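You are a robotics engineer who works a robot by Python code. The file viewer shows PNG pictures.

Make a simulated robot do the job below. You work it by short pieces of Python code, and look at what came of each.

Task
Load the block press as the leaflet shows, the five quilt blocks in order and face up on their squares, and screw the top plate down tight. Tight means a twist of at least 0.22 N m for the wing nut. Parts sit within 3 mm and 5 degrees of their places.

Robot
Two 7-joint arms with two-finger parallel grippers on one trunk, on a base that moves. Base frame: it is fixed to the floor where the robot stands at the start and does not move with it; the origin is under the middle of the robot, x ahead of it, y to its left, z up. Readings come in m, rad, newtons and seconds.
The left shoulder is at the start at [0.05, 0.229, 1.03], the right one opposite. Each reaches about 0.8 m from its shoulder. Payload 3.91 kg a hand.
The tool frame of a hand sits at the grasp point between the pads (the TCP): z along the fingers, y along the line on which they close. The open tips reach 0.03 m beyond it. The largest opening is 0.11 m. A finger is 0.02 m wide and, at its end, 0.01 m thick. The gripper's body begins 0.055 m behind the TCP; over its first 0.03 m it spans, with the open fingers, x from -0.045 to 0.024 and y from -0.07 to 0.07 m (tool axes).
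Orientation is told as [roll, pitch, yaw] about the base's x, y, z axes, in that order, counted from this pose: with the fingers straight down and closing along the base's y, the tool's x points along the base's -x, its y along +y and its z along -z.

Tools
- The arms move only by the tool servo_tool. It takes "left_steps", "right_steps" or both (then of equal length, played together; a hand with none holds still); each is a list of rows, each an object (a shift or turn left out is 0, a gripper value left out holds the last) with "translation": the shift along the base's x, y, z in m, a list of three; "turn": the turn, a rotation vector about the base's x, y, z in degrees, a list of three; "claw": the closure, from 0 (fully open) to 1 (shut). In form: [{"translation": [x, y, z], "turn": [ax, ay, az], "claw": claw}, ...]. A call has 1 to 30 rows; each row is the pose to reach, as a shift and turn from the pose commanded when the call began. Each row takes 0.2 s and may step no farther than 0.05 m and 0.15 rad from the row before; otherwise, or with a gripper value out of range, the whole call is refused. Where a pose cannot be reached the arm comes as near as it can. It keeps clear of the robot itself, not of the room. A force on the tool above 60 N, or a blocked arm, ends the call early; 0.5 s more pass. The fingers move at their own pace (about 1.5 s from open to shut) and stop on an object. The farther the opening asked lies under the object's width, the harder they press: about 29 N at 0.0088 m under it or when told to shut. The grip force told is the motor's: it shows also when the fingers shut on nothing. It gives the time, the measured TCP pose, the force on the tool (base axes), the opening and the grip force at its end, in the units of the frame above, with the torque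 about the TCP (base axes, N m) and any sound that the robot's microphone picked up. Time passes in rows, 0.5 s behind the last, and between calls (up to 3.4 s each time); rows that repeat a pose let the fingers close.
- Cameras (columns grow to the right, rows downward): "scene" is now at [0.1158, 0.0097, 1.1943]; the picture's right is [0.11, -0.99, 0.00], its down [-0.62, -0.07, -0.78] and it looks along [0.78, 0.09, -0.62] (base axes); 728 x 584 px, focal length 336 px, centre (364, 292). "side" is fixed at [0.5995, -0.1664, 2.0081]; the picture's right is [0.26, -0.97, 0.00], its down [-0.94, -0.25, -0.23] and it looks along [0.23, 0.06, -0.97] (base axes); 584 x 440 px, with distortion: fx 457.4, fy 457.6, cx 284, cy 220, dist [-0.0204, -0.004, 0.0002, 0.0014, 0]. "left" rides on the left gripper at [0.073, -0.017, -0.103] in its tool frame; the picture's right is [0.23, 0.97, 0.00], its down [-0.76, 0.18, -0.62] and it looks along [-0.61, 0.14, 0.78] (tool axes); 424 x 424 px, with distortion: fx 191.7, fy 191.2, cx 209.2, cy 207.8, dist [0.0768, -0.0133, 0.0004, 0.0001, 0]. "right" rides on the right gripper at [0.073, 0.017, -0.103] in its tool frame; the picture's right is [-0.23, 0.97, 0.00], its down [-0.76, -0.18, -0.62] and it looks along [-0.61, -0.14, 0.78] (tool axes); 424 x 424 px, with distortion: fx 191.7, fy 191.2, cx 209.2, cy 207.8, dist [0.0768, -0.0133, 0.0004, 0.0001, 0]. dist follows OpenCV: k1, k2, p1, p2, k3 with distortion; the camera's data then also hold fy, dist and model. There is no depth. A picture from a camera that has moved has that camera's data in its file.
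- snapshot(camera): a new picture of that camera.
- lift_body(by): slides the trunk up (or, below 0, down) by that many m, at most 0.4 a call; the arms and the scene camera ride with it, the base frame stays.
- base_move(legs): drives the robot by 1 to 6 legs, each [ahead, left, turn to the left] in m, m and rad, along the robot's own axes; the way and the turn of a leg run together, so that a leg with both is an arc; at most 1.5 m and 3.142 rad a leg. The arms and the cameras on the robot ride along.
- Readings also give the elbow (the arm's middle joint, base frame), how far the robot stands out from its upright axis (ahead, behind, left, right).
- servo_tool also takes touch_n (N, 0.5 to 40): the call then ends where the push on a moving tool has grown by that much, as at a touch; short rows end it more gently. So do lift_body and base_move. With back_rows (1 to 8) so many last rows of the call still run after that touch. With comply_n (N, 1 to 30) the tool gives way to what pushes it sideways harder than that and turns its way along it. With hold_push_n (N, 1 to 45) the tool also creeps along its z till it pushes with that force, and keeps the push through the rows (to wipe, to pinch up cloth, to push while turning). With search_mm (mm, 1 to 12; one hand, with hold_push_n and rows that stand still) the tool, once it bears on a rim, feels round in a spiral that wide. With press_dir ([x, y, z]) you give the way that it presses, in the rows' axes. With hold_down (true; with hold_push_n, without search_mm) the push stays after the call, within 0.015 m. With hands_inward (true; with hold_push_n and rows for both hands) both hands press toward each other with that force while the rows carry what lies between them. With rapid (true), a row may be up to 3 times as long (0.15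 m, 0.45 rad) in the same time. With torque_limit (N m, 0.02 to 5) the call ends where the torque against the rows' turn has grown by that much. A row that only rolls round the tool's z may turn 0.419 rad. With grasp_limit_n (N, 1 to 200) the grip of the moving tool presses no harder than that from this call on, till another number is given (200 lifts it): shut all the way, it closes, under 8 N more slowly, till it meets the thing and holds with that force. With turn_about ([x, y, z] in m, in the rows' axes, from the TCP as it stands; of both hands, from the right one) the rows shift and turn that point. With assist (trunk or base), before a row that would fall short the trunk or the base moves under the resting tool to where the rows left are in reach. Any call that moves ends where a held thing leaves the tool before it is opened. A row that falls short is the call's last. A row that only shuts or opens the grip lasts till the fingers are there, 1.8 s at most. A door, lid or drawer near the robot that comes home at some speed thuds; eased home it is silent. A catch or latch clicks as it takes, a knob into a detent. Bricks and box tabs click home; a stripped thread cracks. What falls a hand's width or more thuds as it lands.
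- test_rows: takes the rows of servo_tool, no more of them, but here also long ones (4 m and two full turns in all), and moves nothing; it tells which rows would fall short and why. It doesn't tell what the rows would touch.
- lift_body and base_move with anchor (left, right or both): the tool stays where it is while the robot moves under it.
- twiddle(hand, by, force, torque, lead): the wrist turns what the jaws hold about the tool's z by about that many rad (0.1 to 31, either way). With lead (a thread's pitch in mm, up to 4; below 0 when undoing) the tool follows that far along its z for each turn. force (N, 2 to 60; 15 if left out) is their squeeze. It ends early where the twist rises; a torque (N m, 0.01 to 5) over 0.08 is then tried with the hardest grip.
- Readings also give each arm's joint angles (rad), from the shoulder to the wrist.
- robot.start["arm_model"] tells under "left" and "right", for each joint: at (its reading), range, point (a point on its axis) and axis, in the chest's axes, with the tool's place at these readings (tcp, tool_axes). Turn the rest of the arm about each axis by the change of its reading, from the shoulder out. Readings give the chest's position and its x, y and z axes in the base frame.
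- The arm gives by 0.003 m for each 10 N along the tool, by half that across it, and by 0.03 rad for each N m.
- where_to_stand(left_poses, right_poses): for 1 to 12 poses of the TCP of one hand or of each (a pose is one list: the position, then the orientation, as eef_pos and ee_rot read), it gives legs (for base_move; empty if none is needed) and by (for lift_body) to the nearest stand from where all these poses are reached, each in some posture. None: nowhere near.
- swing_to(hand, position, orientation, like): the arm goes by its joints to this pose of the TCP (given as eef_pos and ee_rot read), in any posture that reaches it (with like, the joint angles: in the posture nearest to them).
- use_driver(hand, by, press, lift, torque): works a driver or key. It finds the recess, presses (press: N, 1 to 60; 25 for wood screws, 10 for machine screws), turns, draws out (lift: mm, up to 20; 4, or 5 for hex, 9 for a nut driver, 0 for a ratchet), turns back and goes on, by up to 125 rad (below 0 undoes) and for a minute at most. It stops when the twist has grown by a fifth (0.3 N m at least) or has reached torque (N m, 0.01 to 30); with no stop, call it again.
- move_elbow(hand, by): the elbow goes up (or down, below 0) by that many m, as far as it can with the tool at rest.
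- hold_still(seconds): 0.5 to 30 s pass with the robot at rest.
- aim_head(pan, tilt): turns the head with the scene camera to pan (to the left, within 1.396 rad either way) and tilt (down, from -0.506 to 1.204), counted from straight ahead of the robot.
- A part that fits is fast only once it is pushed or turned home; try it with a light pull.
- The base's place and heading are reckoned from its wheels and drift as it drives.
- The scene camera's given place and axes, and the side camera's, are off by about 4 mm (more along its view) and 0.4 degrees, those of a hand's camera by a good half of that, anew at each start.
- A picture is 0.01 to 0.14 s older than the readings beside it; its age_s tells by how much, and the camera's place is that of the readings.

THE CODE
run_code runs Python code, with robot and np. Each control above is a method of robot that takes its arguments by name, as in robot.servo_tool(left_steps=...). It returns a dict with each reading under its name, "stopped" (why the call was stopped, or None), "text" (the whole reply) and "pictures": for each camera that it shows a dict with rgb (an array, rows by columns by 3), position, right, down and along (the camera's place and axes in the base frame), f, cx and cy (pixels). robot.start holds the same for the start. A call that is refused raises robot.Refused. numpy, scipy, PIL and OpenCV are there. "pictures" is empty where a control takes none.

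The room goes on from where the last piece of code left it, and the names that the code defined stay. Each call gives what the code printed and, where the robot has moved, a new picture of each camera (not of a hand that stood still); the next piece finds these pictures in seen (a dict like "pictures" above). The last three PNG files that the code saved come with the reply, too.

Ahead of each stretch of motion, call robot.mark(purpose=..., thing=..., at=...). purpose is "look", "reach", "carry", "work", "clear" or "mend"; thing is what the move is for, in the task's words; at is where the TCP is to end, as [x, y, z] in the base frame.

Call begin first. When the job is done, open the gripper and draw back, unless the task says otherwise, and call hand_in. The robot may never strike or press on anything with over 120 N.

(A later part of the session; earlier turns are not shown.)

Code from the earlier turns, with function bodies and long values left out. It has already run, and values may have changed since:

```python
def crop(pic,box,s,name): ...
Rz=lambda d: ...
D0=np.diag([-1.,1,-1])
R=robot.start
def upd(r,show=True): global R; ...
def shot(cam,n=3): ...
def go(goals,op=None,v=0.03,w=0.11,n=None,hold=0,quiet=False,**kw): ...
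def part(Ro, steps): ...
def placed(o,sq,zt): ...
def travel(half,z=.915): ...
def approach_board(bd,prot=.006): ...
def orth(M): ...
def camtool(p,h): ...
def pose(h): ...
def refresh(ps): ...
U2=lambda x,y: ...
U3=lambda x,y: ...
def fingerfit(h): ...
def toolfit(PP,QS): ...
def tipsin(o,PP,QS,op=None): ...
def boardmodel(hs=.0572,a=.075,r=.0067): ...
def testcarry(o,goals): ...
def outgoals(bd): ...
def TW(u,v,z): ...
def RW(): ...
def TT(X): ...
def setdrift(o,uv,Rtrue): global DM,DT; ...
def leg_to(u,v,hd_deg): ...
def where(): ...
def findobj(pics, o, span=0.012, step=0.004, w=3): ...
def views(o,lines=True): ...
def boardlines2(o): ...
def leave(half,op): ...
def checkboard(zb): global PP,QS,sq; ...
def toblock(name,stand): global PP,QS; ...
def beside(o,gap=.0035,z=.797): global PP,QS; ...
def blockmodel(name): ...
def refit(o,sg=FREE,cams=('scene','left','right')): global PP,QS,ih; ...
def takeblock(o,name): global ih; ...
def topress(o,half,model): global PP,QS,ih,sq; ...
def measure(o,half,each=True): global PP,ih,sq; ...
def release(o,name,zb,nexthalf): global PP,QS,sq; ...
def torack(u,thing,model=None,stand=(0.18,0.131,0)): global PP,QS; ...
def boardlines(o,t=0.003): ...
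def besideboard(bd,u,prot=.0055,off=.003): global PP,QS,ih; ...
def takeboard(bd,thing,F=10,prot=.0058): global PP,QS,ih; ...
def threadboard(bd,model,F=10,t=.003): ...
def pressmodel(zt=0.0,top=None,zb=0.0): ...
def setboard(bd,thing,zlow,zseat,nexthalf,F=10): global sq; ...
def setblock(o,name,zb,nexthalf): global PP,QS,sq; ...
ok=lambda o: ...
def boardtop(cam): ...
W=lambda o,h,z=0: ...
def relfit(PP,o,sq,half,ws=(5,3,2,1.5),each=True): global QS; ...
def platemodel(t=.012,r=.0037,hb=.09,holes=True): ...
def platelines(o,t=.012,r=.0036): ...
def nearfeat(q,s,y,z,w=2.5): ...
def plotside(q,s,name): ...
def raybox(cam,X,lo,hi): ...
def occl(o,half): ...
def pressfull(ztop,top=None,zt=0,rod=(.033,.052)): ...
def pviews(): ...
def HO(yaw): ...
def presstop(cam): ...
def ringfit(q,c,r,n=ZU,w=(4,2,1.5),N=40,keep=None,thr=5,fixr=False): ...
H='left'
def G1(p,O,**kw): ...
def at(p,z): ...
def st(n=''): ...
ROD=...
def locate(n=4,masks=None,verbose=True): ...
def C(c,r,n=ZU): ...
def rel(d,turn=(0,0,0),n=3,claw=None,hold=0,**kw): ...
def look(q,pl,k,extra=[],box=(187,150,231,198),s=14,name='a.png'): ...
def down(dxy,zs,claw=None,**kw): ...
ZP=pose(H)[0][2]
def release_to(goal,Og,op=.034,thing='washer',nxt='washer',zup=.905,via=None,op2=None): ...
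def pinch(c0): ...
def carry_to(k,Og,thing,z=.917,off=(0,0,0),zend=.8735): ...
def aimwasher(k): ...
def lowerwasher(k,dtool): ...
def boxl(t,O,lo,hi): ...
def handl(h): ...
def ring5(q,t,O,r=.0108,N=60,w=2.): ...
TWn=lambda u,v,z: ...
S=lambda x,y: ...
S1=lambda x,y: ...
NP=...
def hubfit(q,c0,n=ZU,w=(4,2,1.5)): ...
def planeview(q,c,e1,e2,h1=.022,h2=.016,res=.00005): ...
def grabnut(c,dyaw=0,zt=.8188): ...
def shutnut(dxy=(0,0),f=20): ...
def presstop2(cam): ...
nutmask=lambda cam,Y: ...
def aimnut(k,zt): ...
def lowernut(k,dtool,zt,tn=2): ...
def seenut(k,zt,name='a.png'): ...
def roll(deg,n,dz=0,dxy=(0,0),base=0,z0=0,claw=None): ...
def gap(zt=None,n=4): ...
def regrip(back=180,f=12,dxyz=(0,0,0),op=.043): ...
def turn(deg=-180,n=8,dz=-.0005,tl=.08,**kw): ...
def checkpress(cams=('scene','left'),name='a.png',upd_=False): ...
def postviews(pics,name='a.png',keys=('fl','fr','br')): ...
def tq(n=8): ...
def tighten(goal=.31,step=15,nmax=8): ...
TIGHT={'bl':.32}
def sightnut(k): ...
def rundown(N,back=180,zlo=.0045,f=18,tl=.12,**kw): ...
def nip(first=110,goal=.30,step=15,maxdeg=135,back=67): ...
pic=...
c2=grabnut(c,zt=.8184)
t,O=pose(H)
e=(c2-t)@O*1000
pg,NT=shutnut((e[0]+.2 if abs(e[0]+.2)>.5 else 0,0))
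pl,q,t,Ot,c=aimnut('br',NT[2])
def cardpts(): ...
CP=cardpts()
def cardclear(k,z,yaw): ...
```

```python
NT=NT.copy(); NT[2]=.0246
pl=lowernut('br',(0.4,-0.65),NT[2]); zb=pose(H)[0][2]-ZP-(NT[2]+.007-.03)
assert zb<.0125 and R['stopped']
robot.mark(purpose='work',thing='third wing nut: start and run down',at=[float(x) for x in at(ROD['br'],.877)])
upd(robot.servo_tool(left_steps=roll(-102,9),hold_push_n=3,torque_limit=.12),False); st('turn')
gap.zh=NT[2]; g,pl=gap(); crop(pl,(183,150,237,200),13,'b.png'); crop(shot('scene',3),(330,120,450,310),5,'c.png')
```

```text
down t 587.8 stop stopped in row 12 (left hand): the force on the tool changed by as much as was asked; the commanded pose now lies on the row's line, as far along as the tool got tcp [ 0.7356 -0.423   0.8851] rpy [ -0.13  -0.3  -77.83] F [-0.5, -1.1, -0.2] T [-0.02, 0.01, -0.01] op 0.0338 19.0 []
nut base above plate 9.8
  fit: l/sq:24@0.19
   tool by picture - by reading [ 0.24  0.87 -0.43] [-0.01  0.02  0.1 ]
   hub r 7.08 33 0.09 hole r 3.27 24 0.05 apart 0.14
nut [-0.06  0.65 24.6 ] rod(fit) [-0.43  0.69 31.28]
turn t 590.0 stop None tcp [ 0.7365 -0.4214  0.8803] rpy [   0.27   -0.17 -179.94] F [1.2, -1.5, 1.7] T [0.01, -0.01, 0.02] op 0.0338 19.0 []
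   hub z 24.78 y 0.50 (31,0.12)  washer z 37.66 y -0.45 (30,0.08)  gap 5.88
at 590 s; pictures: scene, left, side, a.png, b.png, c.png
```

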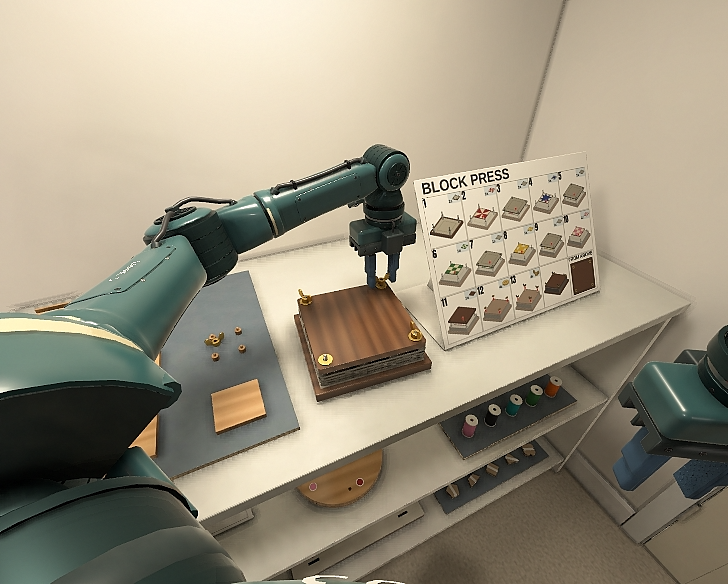

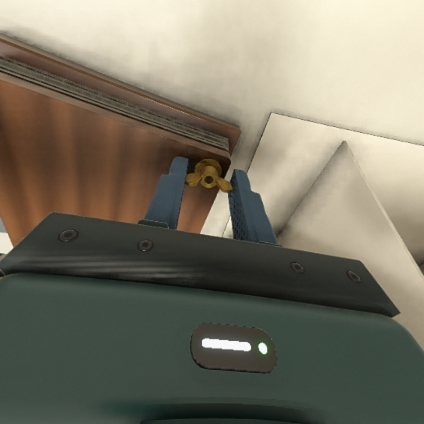

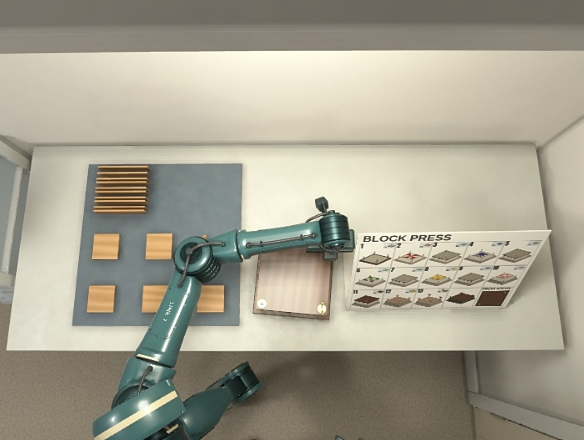

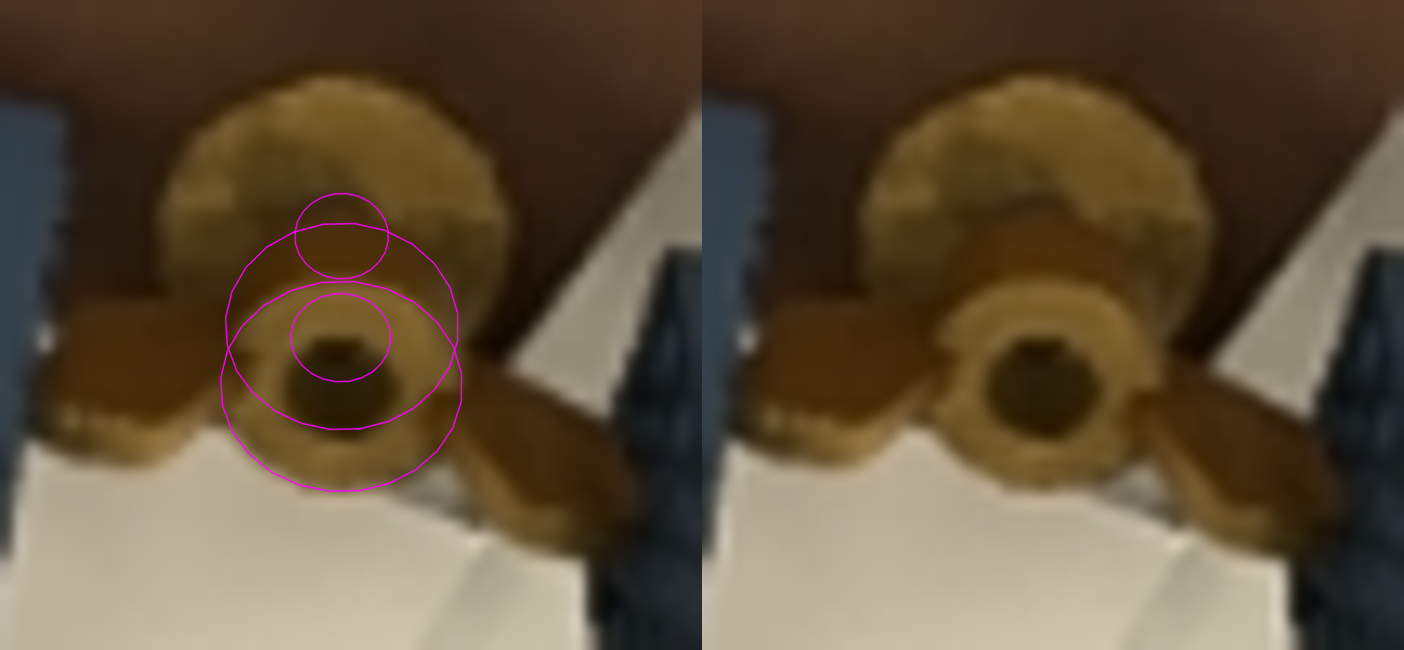

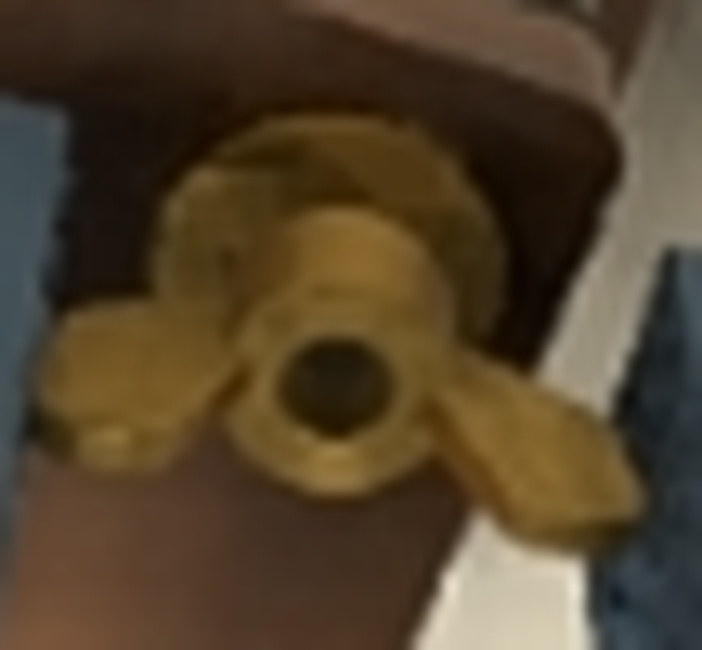

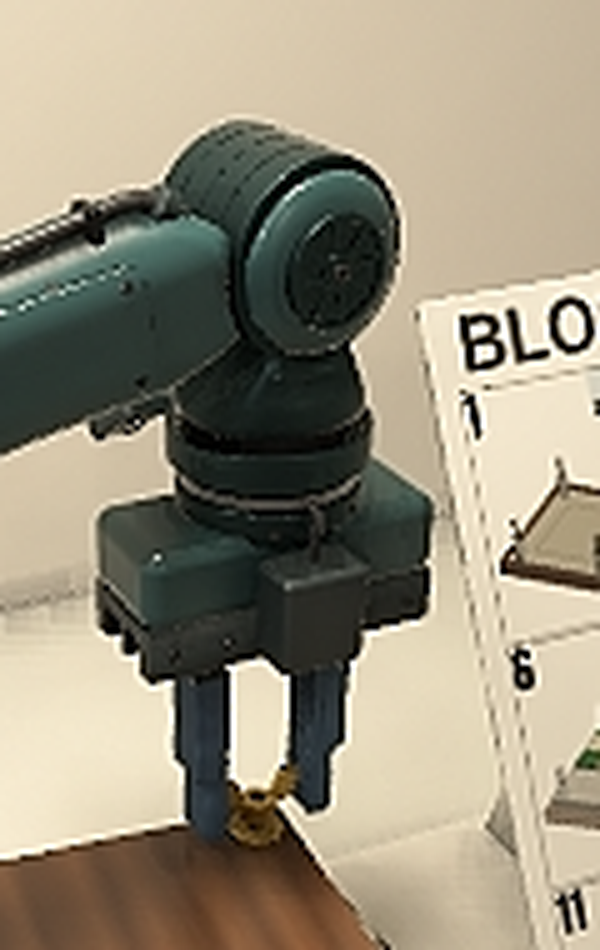

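```python
lf0=shot('scene',4)
rows=[{'claw':1-.043/.11}]+[dict(translation=[.0001,-.0001,-.0028*min(1,(i+1)/3)],turn=[0,0,float(a)]) for i,a in enumerate([22,44,66,88,104,116,128,140,150,160,170,180])]
upd(robot.servo_tool(left_steps=rows,touch_n=3),False); st('back')
ps=shot('scene',4); crop(ps,(330,120,450,310),5,'c.png')
if not R['stopped']:
    upd(robot.servo_tool(left_steps=[{'claw':1.}],grasp_limit_n=18),False); st('shut')
    turn(-180,n=9,tl=.12); st('turn'); gap.zh=.0218; g,pl=gap(); crop(pl,(183,150,237,200),13,'a.png')
```

```text
back t 593.6 stop None tcp [ 0.7373 -0.4216  0.8766] rpy [ 0.37 -0.04  0.34] F [-0.6, 0.3, -0.7] T [0.01, 0.0, 0.01] op 0.0428 0.0 []
shut t 594.4 stop None tcp [ 0.7373 -0.4221  0.8766] rpy [ 0.31 -0.04  0.38] F [-0.9, -0.6, 0.5] T [-0.01, -0.01, 0.01] op 0.0339 16.1 []
turn t 596.6 stop None tcp [ 0.7372 -0.4215  0.8773] rpy [   0.38   -0.14 -179.91] F [2.9, -2.3, 0.4] T [0.05, -0.03, 0.02] op 0.0339 16.2 []
   hub z 20.24 y 0.62 (33,0.15)  washer z 32.98 y -0.33 (29,0.12)  gap 5.74
at 597 s; pictures: scene, left, side, c.png, a.png
```

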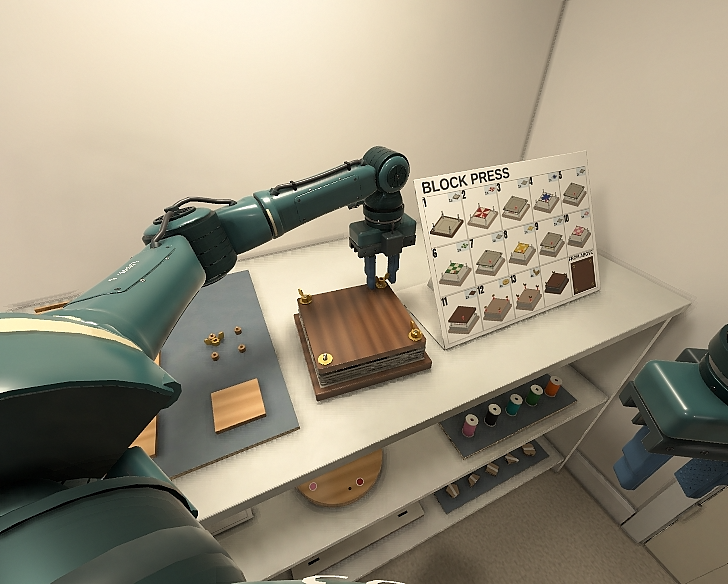

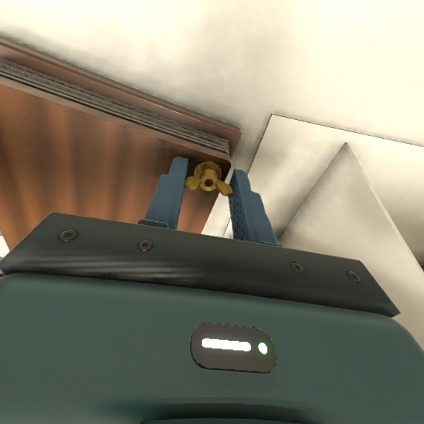

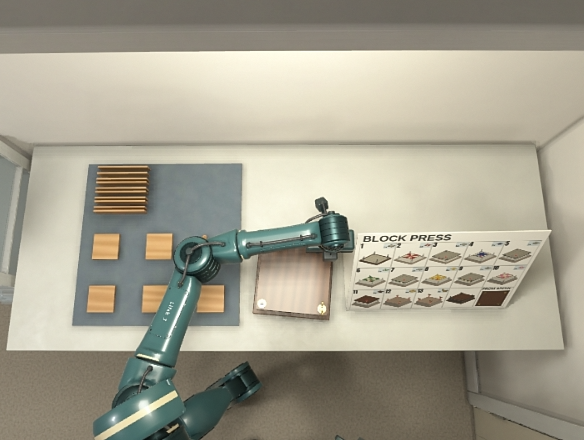

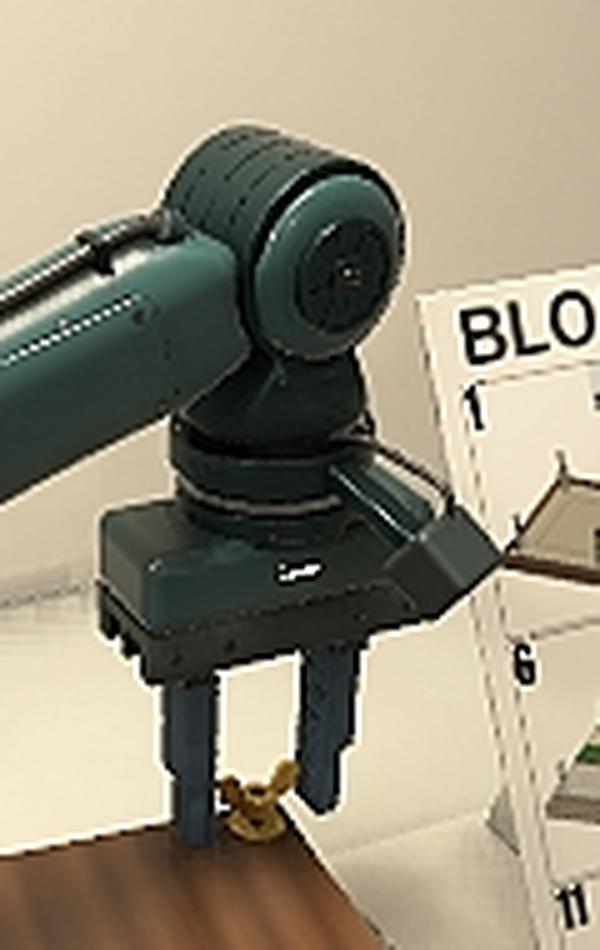

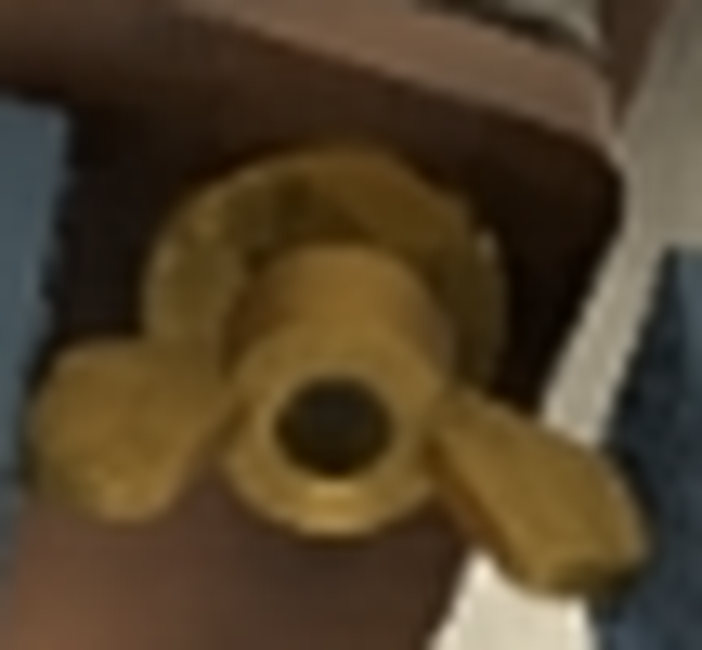

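```python
g=rundown(10,zlo=.0036)
```

```text
turn t 601.7 stop None tcp [ 0.737  -0.4216  0.8771] rpy [   0.41   -0.12 -179.89] F [2.2, -1.7, -0.5] T [0.04, 0.0, 0.05] op 0.0339 15.4 []
   hub z 20.73 y 0.29 (32,0.09)  washer z 32.68 y -0.39 (28,0.14)  gap 4.96
turn t 606.9 stop None tcp [ 0.7369 -0.422   0.8772] rpy [   0.08   -0.35 -179.79] F [0.1, -0.3, 1.0] T [0.02, -0.01, 0.01] op 0.0339 16.1 []
   hub z 21.40 y 0.31 (34,0.09)  washer z 33.09 y -0.39 (26,0.10)  gap 4.69
turn t 612.1 stop None tcp [ 0.7373 -0.421   0.8758] rpy [   0.18   -0.1  -179.92] F [2.7, -1.7, -0.4] T [0.05, 0.02, 0.06] op 0.0339 15.8 []
   hub z 20.65 y 0.44 (36,0.07)  washer z 31.58 y -0.44 (29,0.11)  gap 3.93
turn t 617.6 stop None tcp [ 0.7367 -0.4218  0.8764] rpy [   0.22   -0.39 -179.55] F [-0.7, 0.5, 0.3] T [-0.02, 0.02, 0.05] op 0.0339 16.3 []
   hub z 22.28 y 0.24 (33,0.10)  washer z 33.20 y -0.52 (26,0.10)  gap 3.92
turn t 622.7 stop None tcp [ 0.7376 -0.4204  0.8779] rpy [   0.18   -0.38 -179.69] F [-1.0, 0.5, -1.3] T [0.04, 0.0, 0.01] op 0.0339 15.6 []
   hub z 23.06 y 0.29 (35,0.07)  washer z 34.04 y -0.22 (29,0.10)  gap 3.98
turn t 628.0 stop None tcp [ 0.7379 -0.4218  0.8764] rpy [   0.18   -0.48 -179.77] F [0.1, -0.5, 0.5] T [-0.02, 0.03, 0.02] op 0.0339 16.5 []
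   hub z 22.18 y 0.42 (35,0.12)  washer z 31.99 y -0.35 (29,0.08)  gap 2.81
turn t 633.2 stop None tcp [ 0.7378 -0.422   0.877 ] rpy [  0.08  -0.17 179.93] F [2.6, -2.1, -0.2] T [0.1, 0.01, 0.05] op 0.0339 16.5 []
   hub z 23.32 y 0.12 (36,0.09)  washer z 32.95 y -0.27 (29,0.13)  gap 2.62
turn t 638.5 stop None tcp [ 0.7379 -0.4223  0.876 ] rpy [   0.22   -0.31 -179.84] F [-0.4, -0.3, 0.1] T [-0.01, 0.03, 0.05] op 0.0339 16.1 []
   hub z 23.27 y 0.29 (35,0.06)  washer z 32.21 y -0.38 (29,0.12)  gap 1.94
turn t 643.8 stop stopped in row 7 (left hand): the torque grew by the amount asked; the commanded pose is now the measured one tcp [ 0.738  -0.4225  0.8767] rpy [   0.21   -0.15 -125.39] F [0.7, 0.2, 0.6] T [0.0, -0.03, -0.07] op 0.0339 16.1 []
   hub z 23.60 y 0.08 (31,0.08)  washer z 33.09 y -0.58 (29,0.07)  gap 2.49
at 644 s; pictures: scene, left, side, a.png
```

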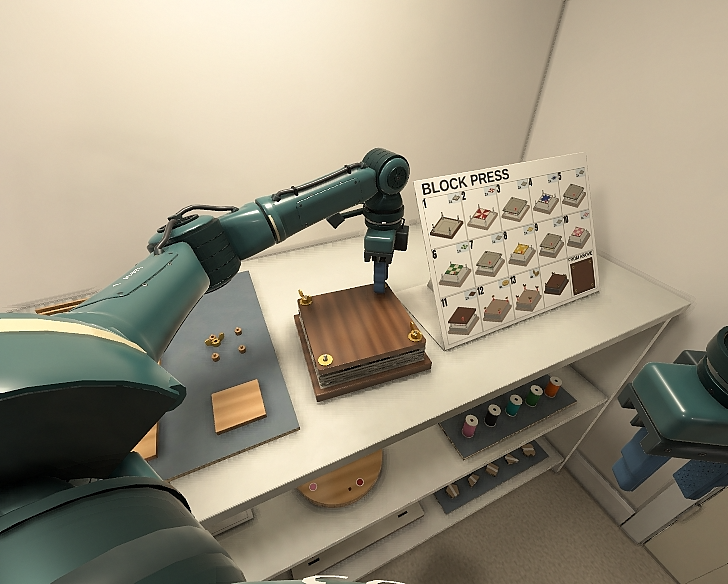

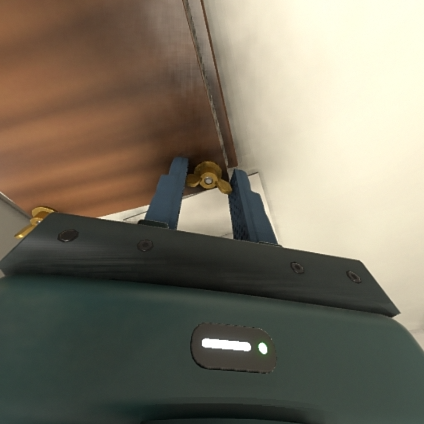

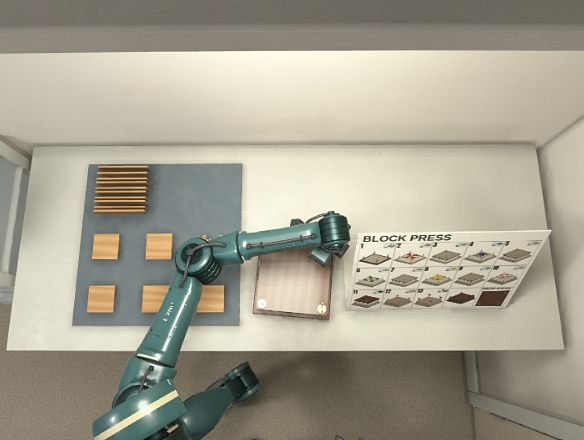

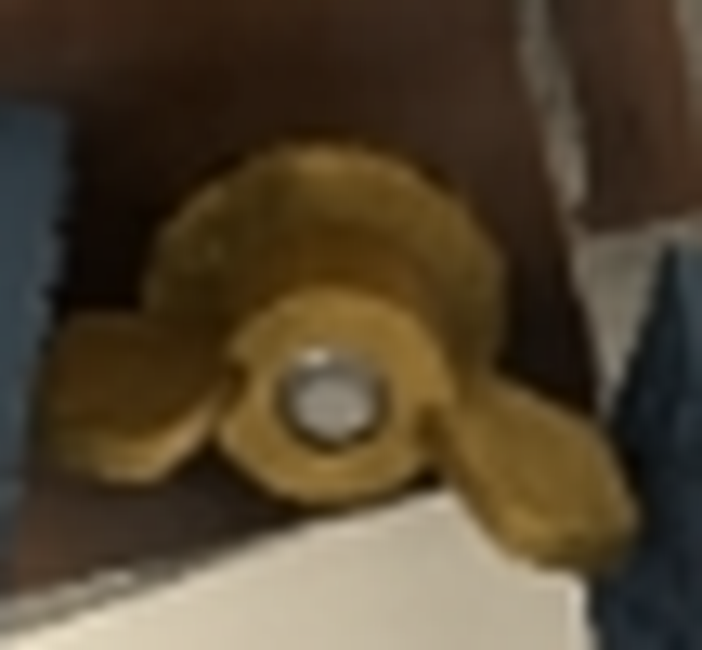

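```python
def nip(first=110,goal=.30,step=15,maxdeg=135,back=67,dz=0):
    regrip(back=back,f=200,dxyz=(0,0,dz)); st('hub grip'); assert .0105<R[H+'_opening']<.016
    done=0; d=first
    while done<maxdeg:
        T=R[H+'_wrist_torque'][2]; d=min(d,maxdeg-done)
        turn(-d,n=max(3,int(np.ceil(d/8))),dz=-.001*d/360,tl=float(max(.1,.43-T))); st('tight'); done+=d; d=step
        if R['stopped'] or R[H+'_wrist_torque'][2]>=goal: break
    pl=shot(H,4); crop(pl,(183,150,237,200),13,'a.png'); print('turned',done)
robot.mark(purpose='work',thing='third wing nut: tighten',at=[float(x) for x in pose(H)[0]])
nip(first=108,maxdeg=126,step=18,dz=.0008)
```

```text
hub grip t 646.1 stop None tcp [ 0.7374 -0.4219  0.8774] rpy [  0.29  -0.06 -58.09] F [-1.4, -0.7, 0.4] T [-0.03, 0.02, -0.05] op 0.0122 28.4 []
tight t 649.5 stop None tcp [ 0.7375 -0.421   0.8772] rpy [   0.01   -0.21 -165.89] F [-1.5, 0.1, 0.0] T [-0.08, -0.01, 0.25] op 0.0123 29.1 []
tight t 650.7 stop None tcp [ 0.737  -0.4218  0.8778] rpy [  0.03  -0.16 176.48] F [0.1, -0.5, 0.1] T [0.01, -0.02, 0.34] op 0.0126 29.2 []
turned 126
at 651 s; pictures: scene, left, side, a.png
```

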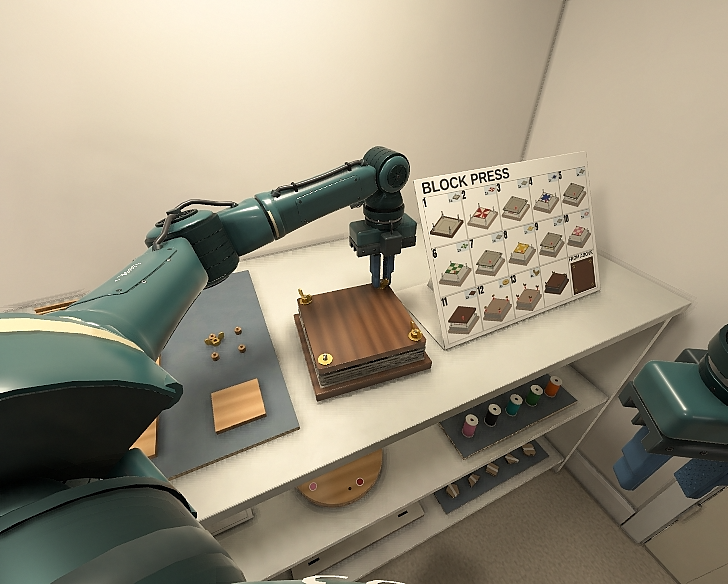

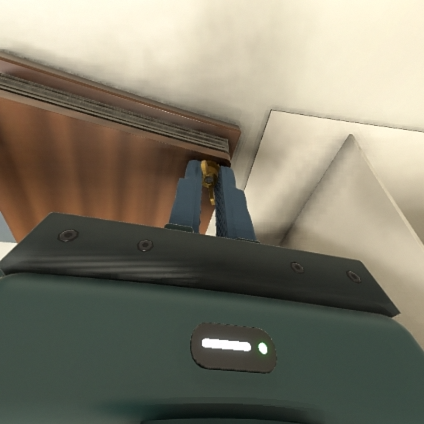

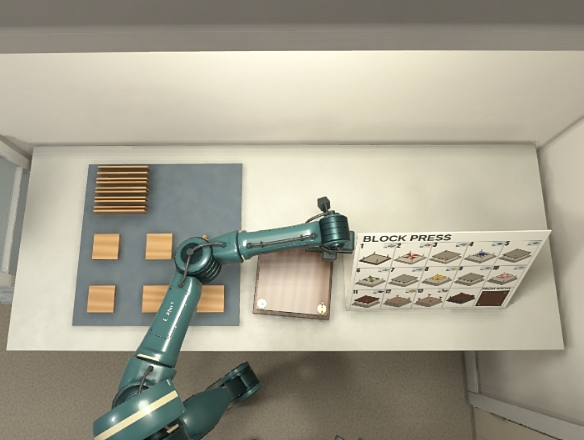

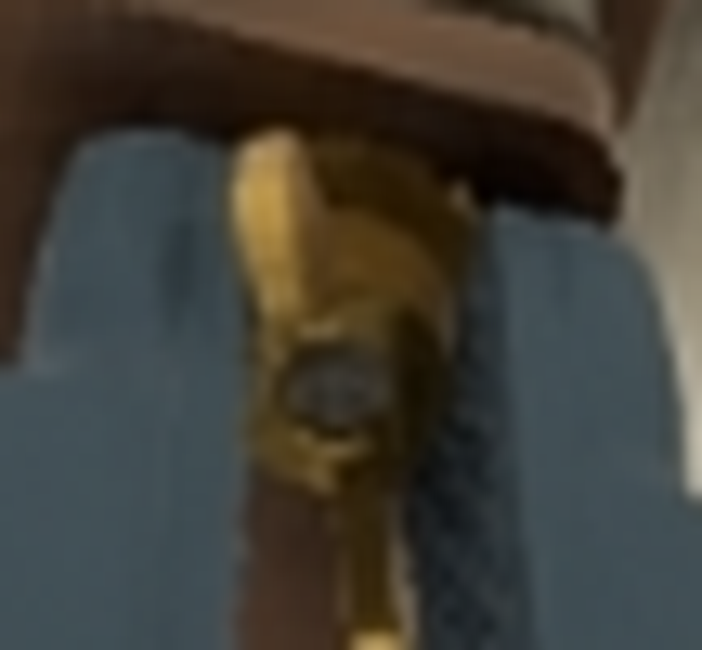

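```python
TIGHT['br']=.34
for z in (.877,.89,.90,.908):
    print(z,[(y,float(round(min(cardclear('br',z,y).values())*1000,1))) for y in range(-70,-186,-10)])
```

```text
0.877 [(-70, 10.5), (-80, 14.5), (-90, 14.5), (-100, 14.5), (-110, 14.5), (-120, 14.5), (-130, 14.5), (-140, 14.5), (-150, 14.5), (-160, 14.5), (-170, 14.5), (-180, 10.7)]
0.89 [(-70, 10.5), (-80, 14.5), (-90, 13.3), (-100, 11.7), (-110, 14.1), (-120, 14.5), (-130, 13.8), (-140, 11.6), (-150, 13.8), (-160, 14.5), (-170, 11.5), (-180, 4.1)]
0.9 [(-70, 10.5), (-80, 14.0), (-90, 9.4), (-100, 10.5), (-110, 12.1), (-120, 12.1), (-130, 10.3), (-140, 9.4), (-150, 13.8), (-160, 13.4), (-170, 6.6), (-180, 0.0)]
0.908 [(-70, 10.5), (-80, 10.3), (-90, 7.3), (-100, 9.7), (-110, 10.6), (-120, 9.8), (-130, 7.5), (-140, 9.2), (-150, 13.8), (-160, 9.5), (-170, 2.6), (-180, 0.0)]
at 651 s; pictures: none, as the robot has not moved
```

```python
p,O=pose(H)
robot.mark(purpose='clear',thing='third wing nut',at=[float(x) for x in at(p,.908)])
rows=[{'claw':1-.043/.11}]+[dict(turn=[0,0,a]) for a in (10.,24.)]+[dict(turn=[0,0,31.],translation=[0,0,z]) for z in (.004,.016,.026,.031)]
upd(robot.servo_tool(left_steps=rows),False); st('up'); pic=shot(H,3)
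p,O=pose(H); goal=at(NP['n3'][0],.843)
robot.mark(purpose='reach',thing='fourth wing nut',at=[float(x) for x in at(goal,.8188)])
go([{H:(at(p+(goal-p)*.12,.909),HO(-148))},{H:(at(p+(goal-p)*.55,.91),HO(-65))},{H:(at(p+(goal-p)*.92,.875),HO(8))},{H:(goal,HO(18.3))}],v=.028,w=.14,quiet=True); st('over')
c=sightnut('n3'); crop(pic,(170,125,250,205),8,'a.png')
```

```text
up t 652.9 stop None tcp [ 0.7378 -0.4222  0.9079] rpy [   0.11   -0.13 -152.93] F [0.4, 0.5, -0.8] T [-0.01, -0.01, 0.02] op 0.0433 0.0 []
   miss left [-0.7  1.2  0.1] [-0.02  0.26 -0.25]
over t 658.8 stop None tcp [ 0.7685 -0.1025  0.8431] rpy [ 0.05  0.26 18.05] F [-0.3, 0.1, 0.6] T [0.03, 0.02, 0.0] op 0.0433 0.0 []
   hub r 6.93 34 0.06 hole r 3.23 24 0.04 apart 0.08
   in tool [-0.83 -0.26 49.08] [ 0.7692 -0.1025  0.794 ]
at 659 s; pictures: scene, left, side, b.png, a.png
```

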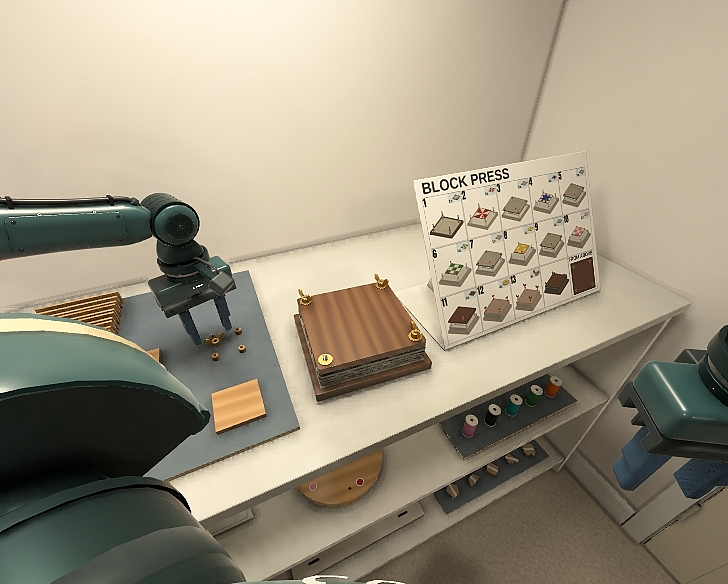

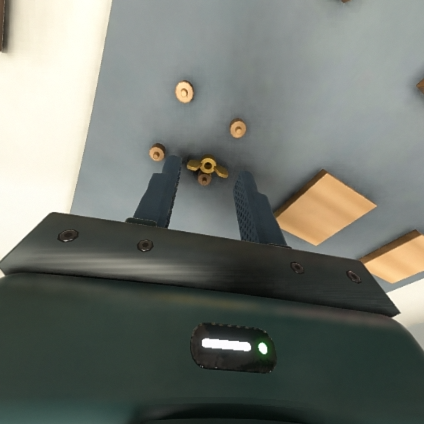

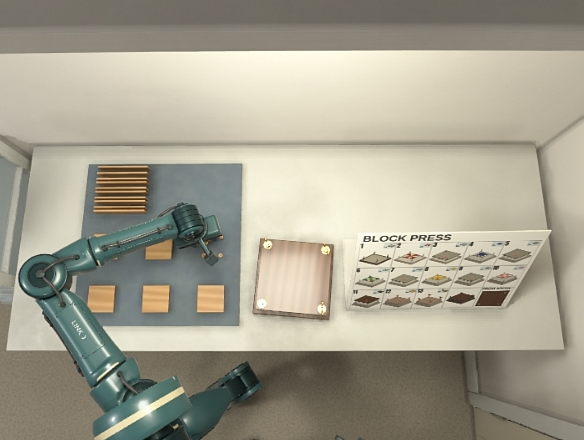

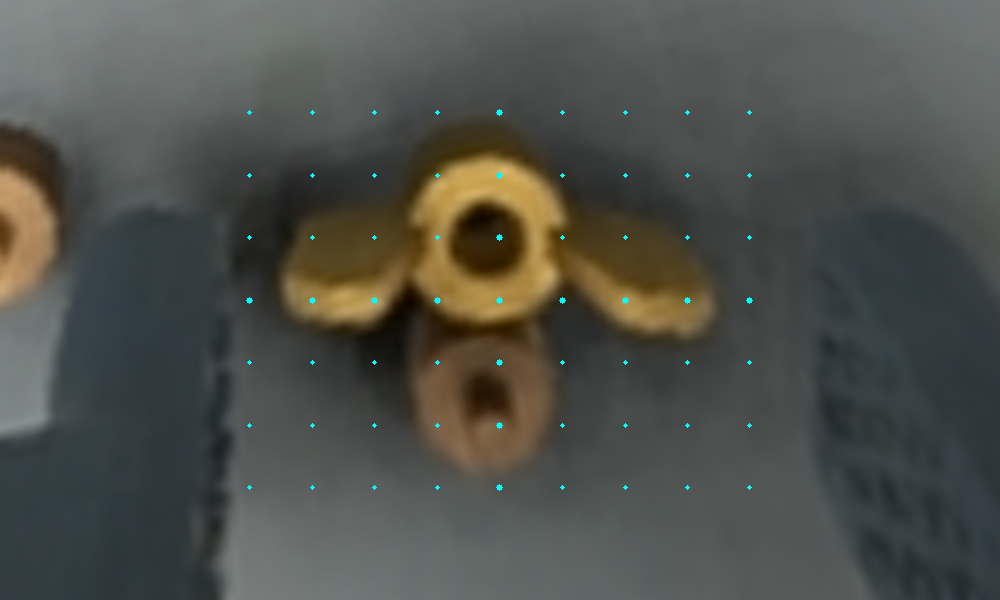

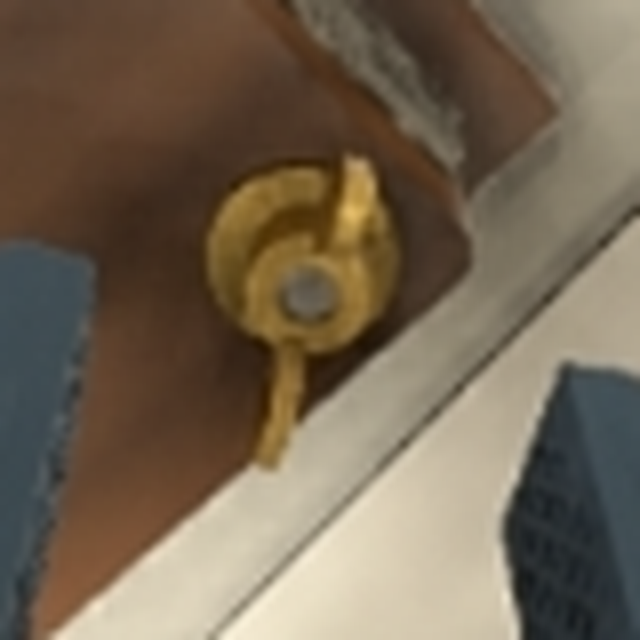

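```python
c2=grabnut(c,dyaw=-1.2)
t,O=pose(H); e=(c2-t)@O*1000
pg,NT=shutnut((e[0]+.2 if abs(e[0]+.2)>.6 else 0,0))
assert .0325<R['left_opening']<.0355
carry_to('fl',HO(42),'fourth wing nut to front left post',z=.914,zend=.886)
pl,q,t,Ot,c=aimnut('fl',NT[2]); print(R['left_joint angles'],R["left joints allow a turn about the tool's z of"])
```

```text
down t 660.1 stop None tcp [ 0.7696 -0.1036  0.8194] rpy [ 0.1   0.19 16.91] F [-0.5, -1.1, 0.1] T [0.0, -0.02, -0.04] op 0.0433 0.1 []
   hub r 6.98 33 0.05 hole r 3.27 24 0.02 apart 0.07
   nut in tool [-0.13  0.68 25.39]
shut t 661.3 stop None tcp [ 0.7696 -0.1035  0.8193] rpy [ 0.11  0.18 16.9 ] F [-0.3, -0.2, -0.2] T [0.01, -0.02, 0.01] op 0.0338 16.8 []
   hub r 6.96 34 0.04 hole r 3.24 24 0.03 apart 0.05
   nut in tool [-0.18  0.4  25.3 ]
   miss left [ 0.3  0.4 -0.6] [ 0.01 -0.32  0.08]
hover t 664.8 stop None tcp [ 0.6013 -0.2589  0.9134] rpy [-0.19 -0.26 42.08] F [0.7, 0.1, -0.3] T [-0.01, -0.02, -0.01] op 0.0338 17.6 []
  fit: l/sq:40@0.11
   tool by picture - by reading [-2.82 -2.37  1.12] [-0.03  0.03 -0.03]
   hub r 7.21 18 0.2 hole r 3.26 12 0.07 apart 0.23
nut [-1.39  2.26 25.3 ] rod(fit) [-2.96 -0.1  61.44] washer(reading) [-0.07  0.06 68.33] 30 0.05
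[1.175, 1.26, -1.011, 2.215, 1.581, -1.789, 2.705] [5.585, -0.175]
at 665 s; pictures: scene, left, side, a.png
```

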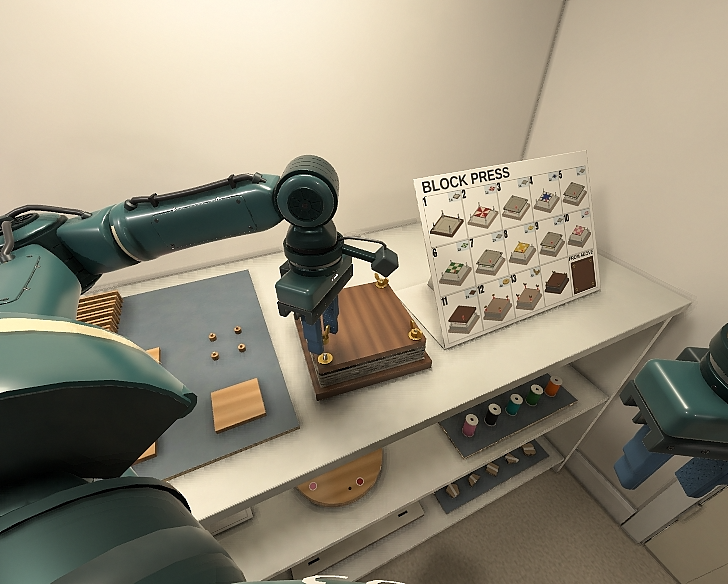

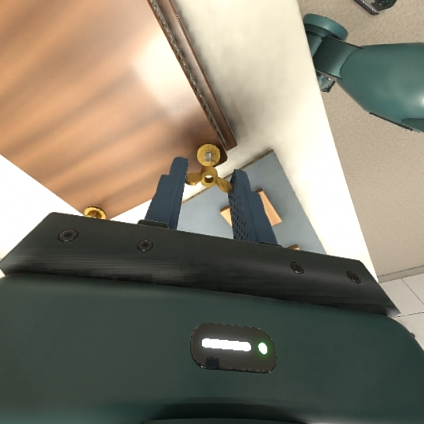

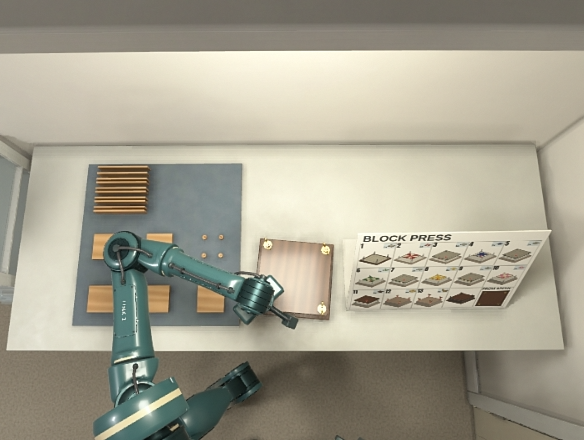

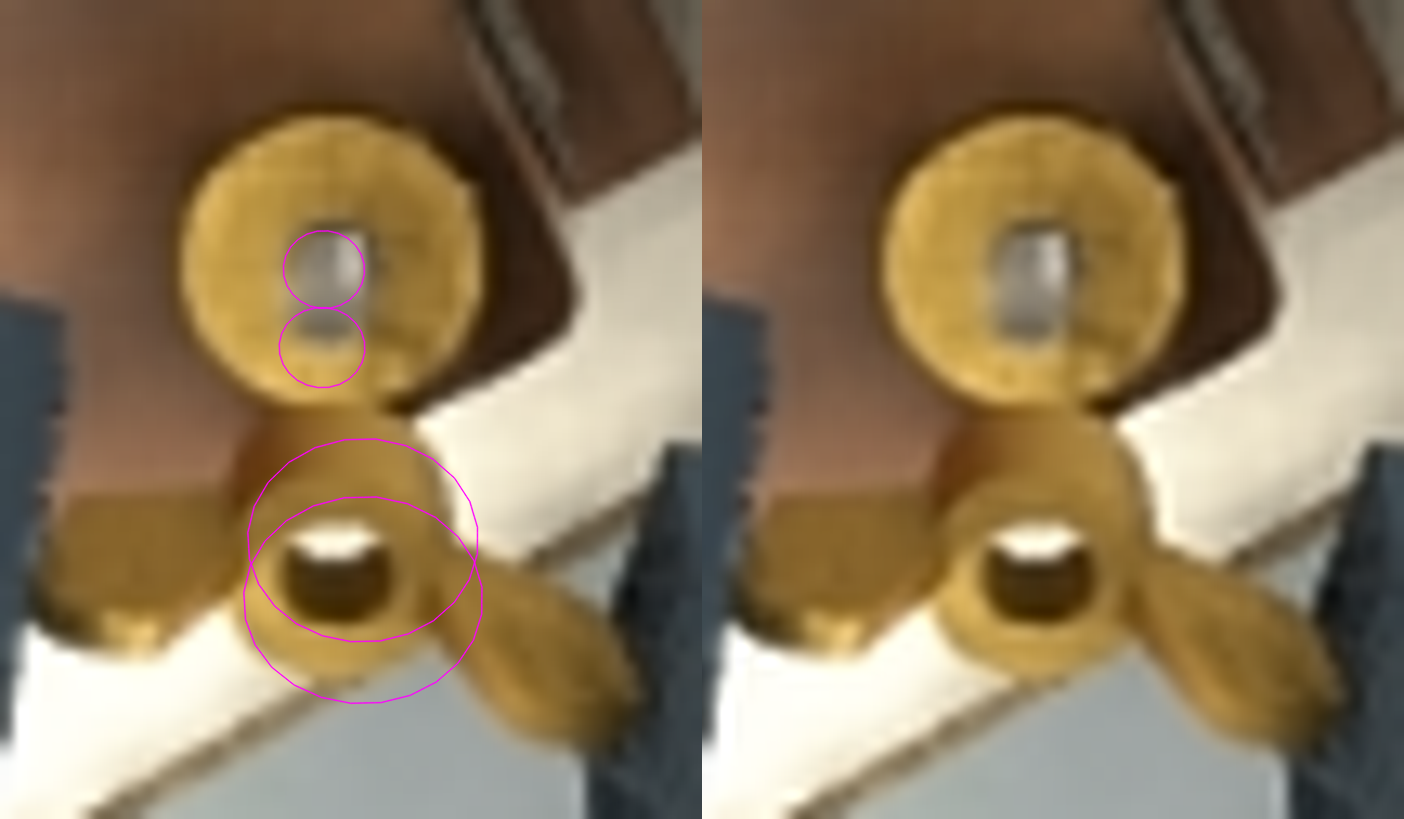

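```python
pl=lowernut('fl',(0.0,-0.4),NT[2]); zb=pose(H)[0][2]-ZP-(NT[2]+.007-.03)
assert zb<.0125 and R['stopped']
robot.mark(purpose='work',thing='fourth wing nut: start and run down',at=[float(x) for x in at(ROD['fl'],.877)])
upd(robot.servo_tool(left_steps=roll(-280,14),hold_push_n=3,torque_limit=.12),False); st('turn')
gap.zh=NT[2]; g,pl=gap(); crop(pl,(183,150,237,200),13,'b.png'); print(R['left_joint angles'])
```

```text
down t 668.5 stop stopped in row 16 (left hand): the force on the tool changed by as much as was asked; the commanded pose now lies on the row's line, as far along as the tool got tcp [ 0.6009 -0.2589  0.8821] rpy [-0.01 -0.13 41.92] F [0.4, 0.7, 0.2] T [0.02, 0.03, 0.01] op 0.0338 17.1 []
nut base above plate 6.0
  fit: l/sq:13@0.12
   tool by picture - by reading [-1.56 -0.14  0.94] [-0.01 -0.    0.05]
   hub r 6.9 35 0.07 hole r 3.21 24 0.04 apart 0.08
nut [-0.08  0.4  25.3 ] rod(fit) [-1.01 -1.38 29.94]
turn t 671.7 stop None tcp [ 0.6026 -0.2587  0.8816] rpy [ -0.13  -0.19 121.87] F [-0.1, -0.5, 2.1] T [-0.05, -0.05, 0.03] op 0.0338 17.0 []
   hub z 25.30 y 0.49 (29,0.11)  washer z 37.48 y -0.07 (29,0.04)  gap 5.18
[1.051, 1.262, -0.993, 2.217, 1.497, -1.728, -2.203]
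at 672 s; pictures: scene, left, side, a.png, b.png
```

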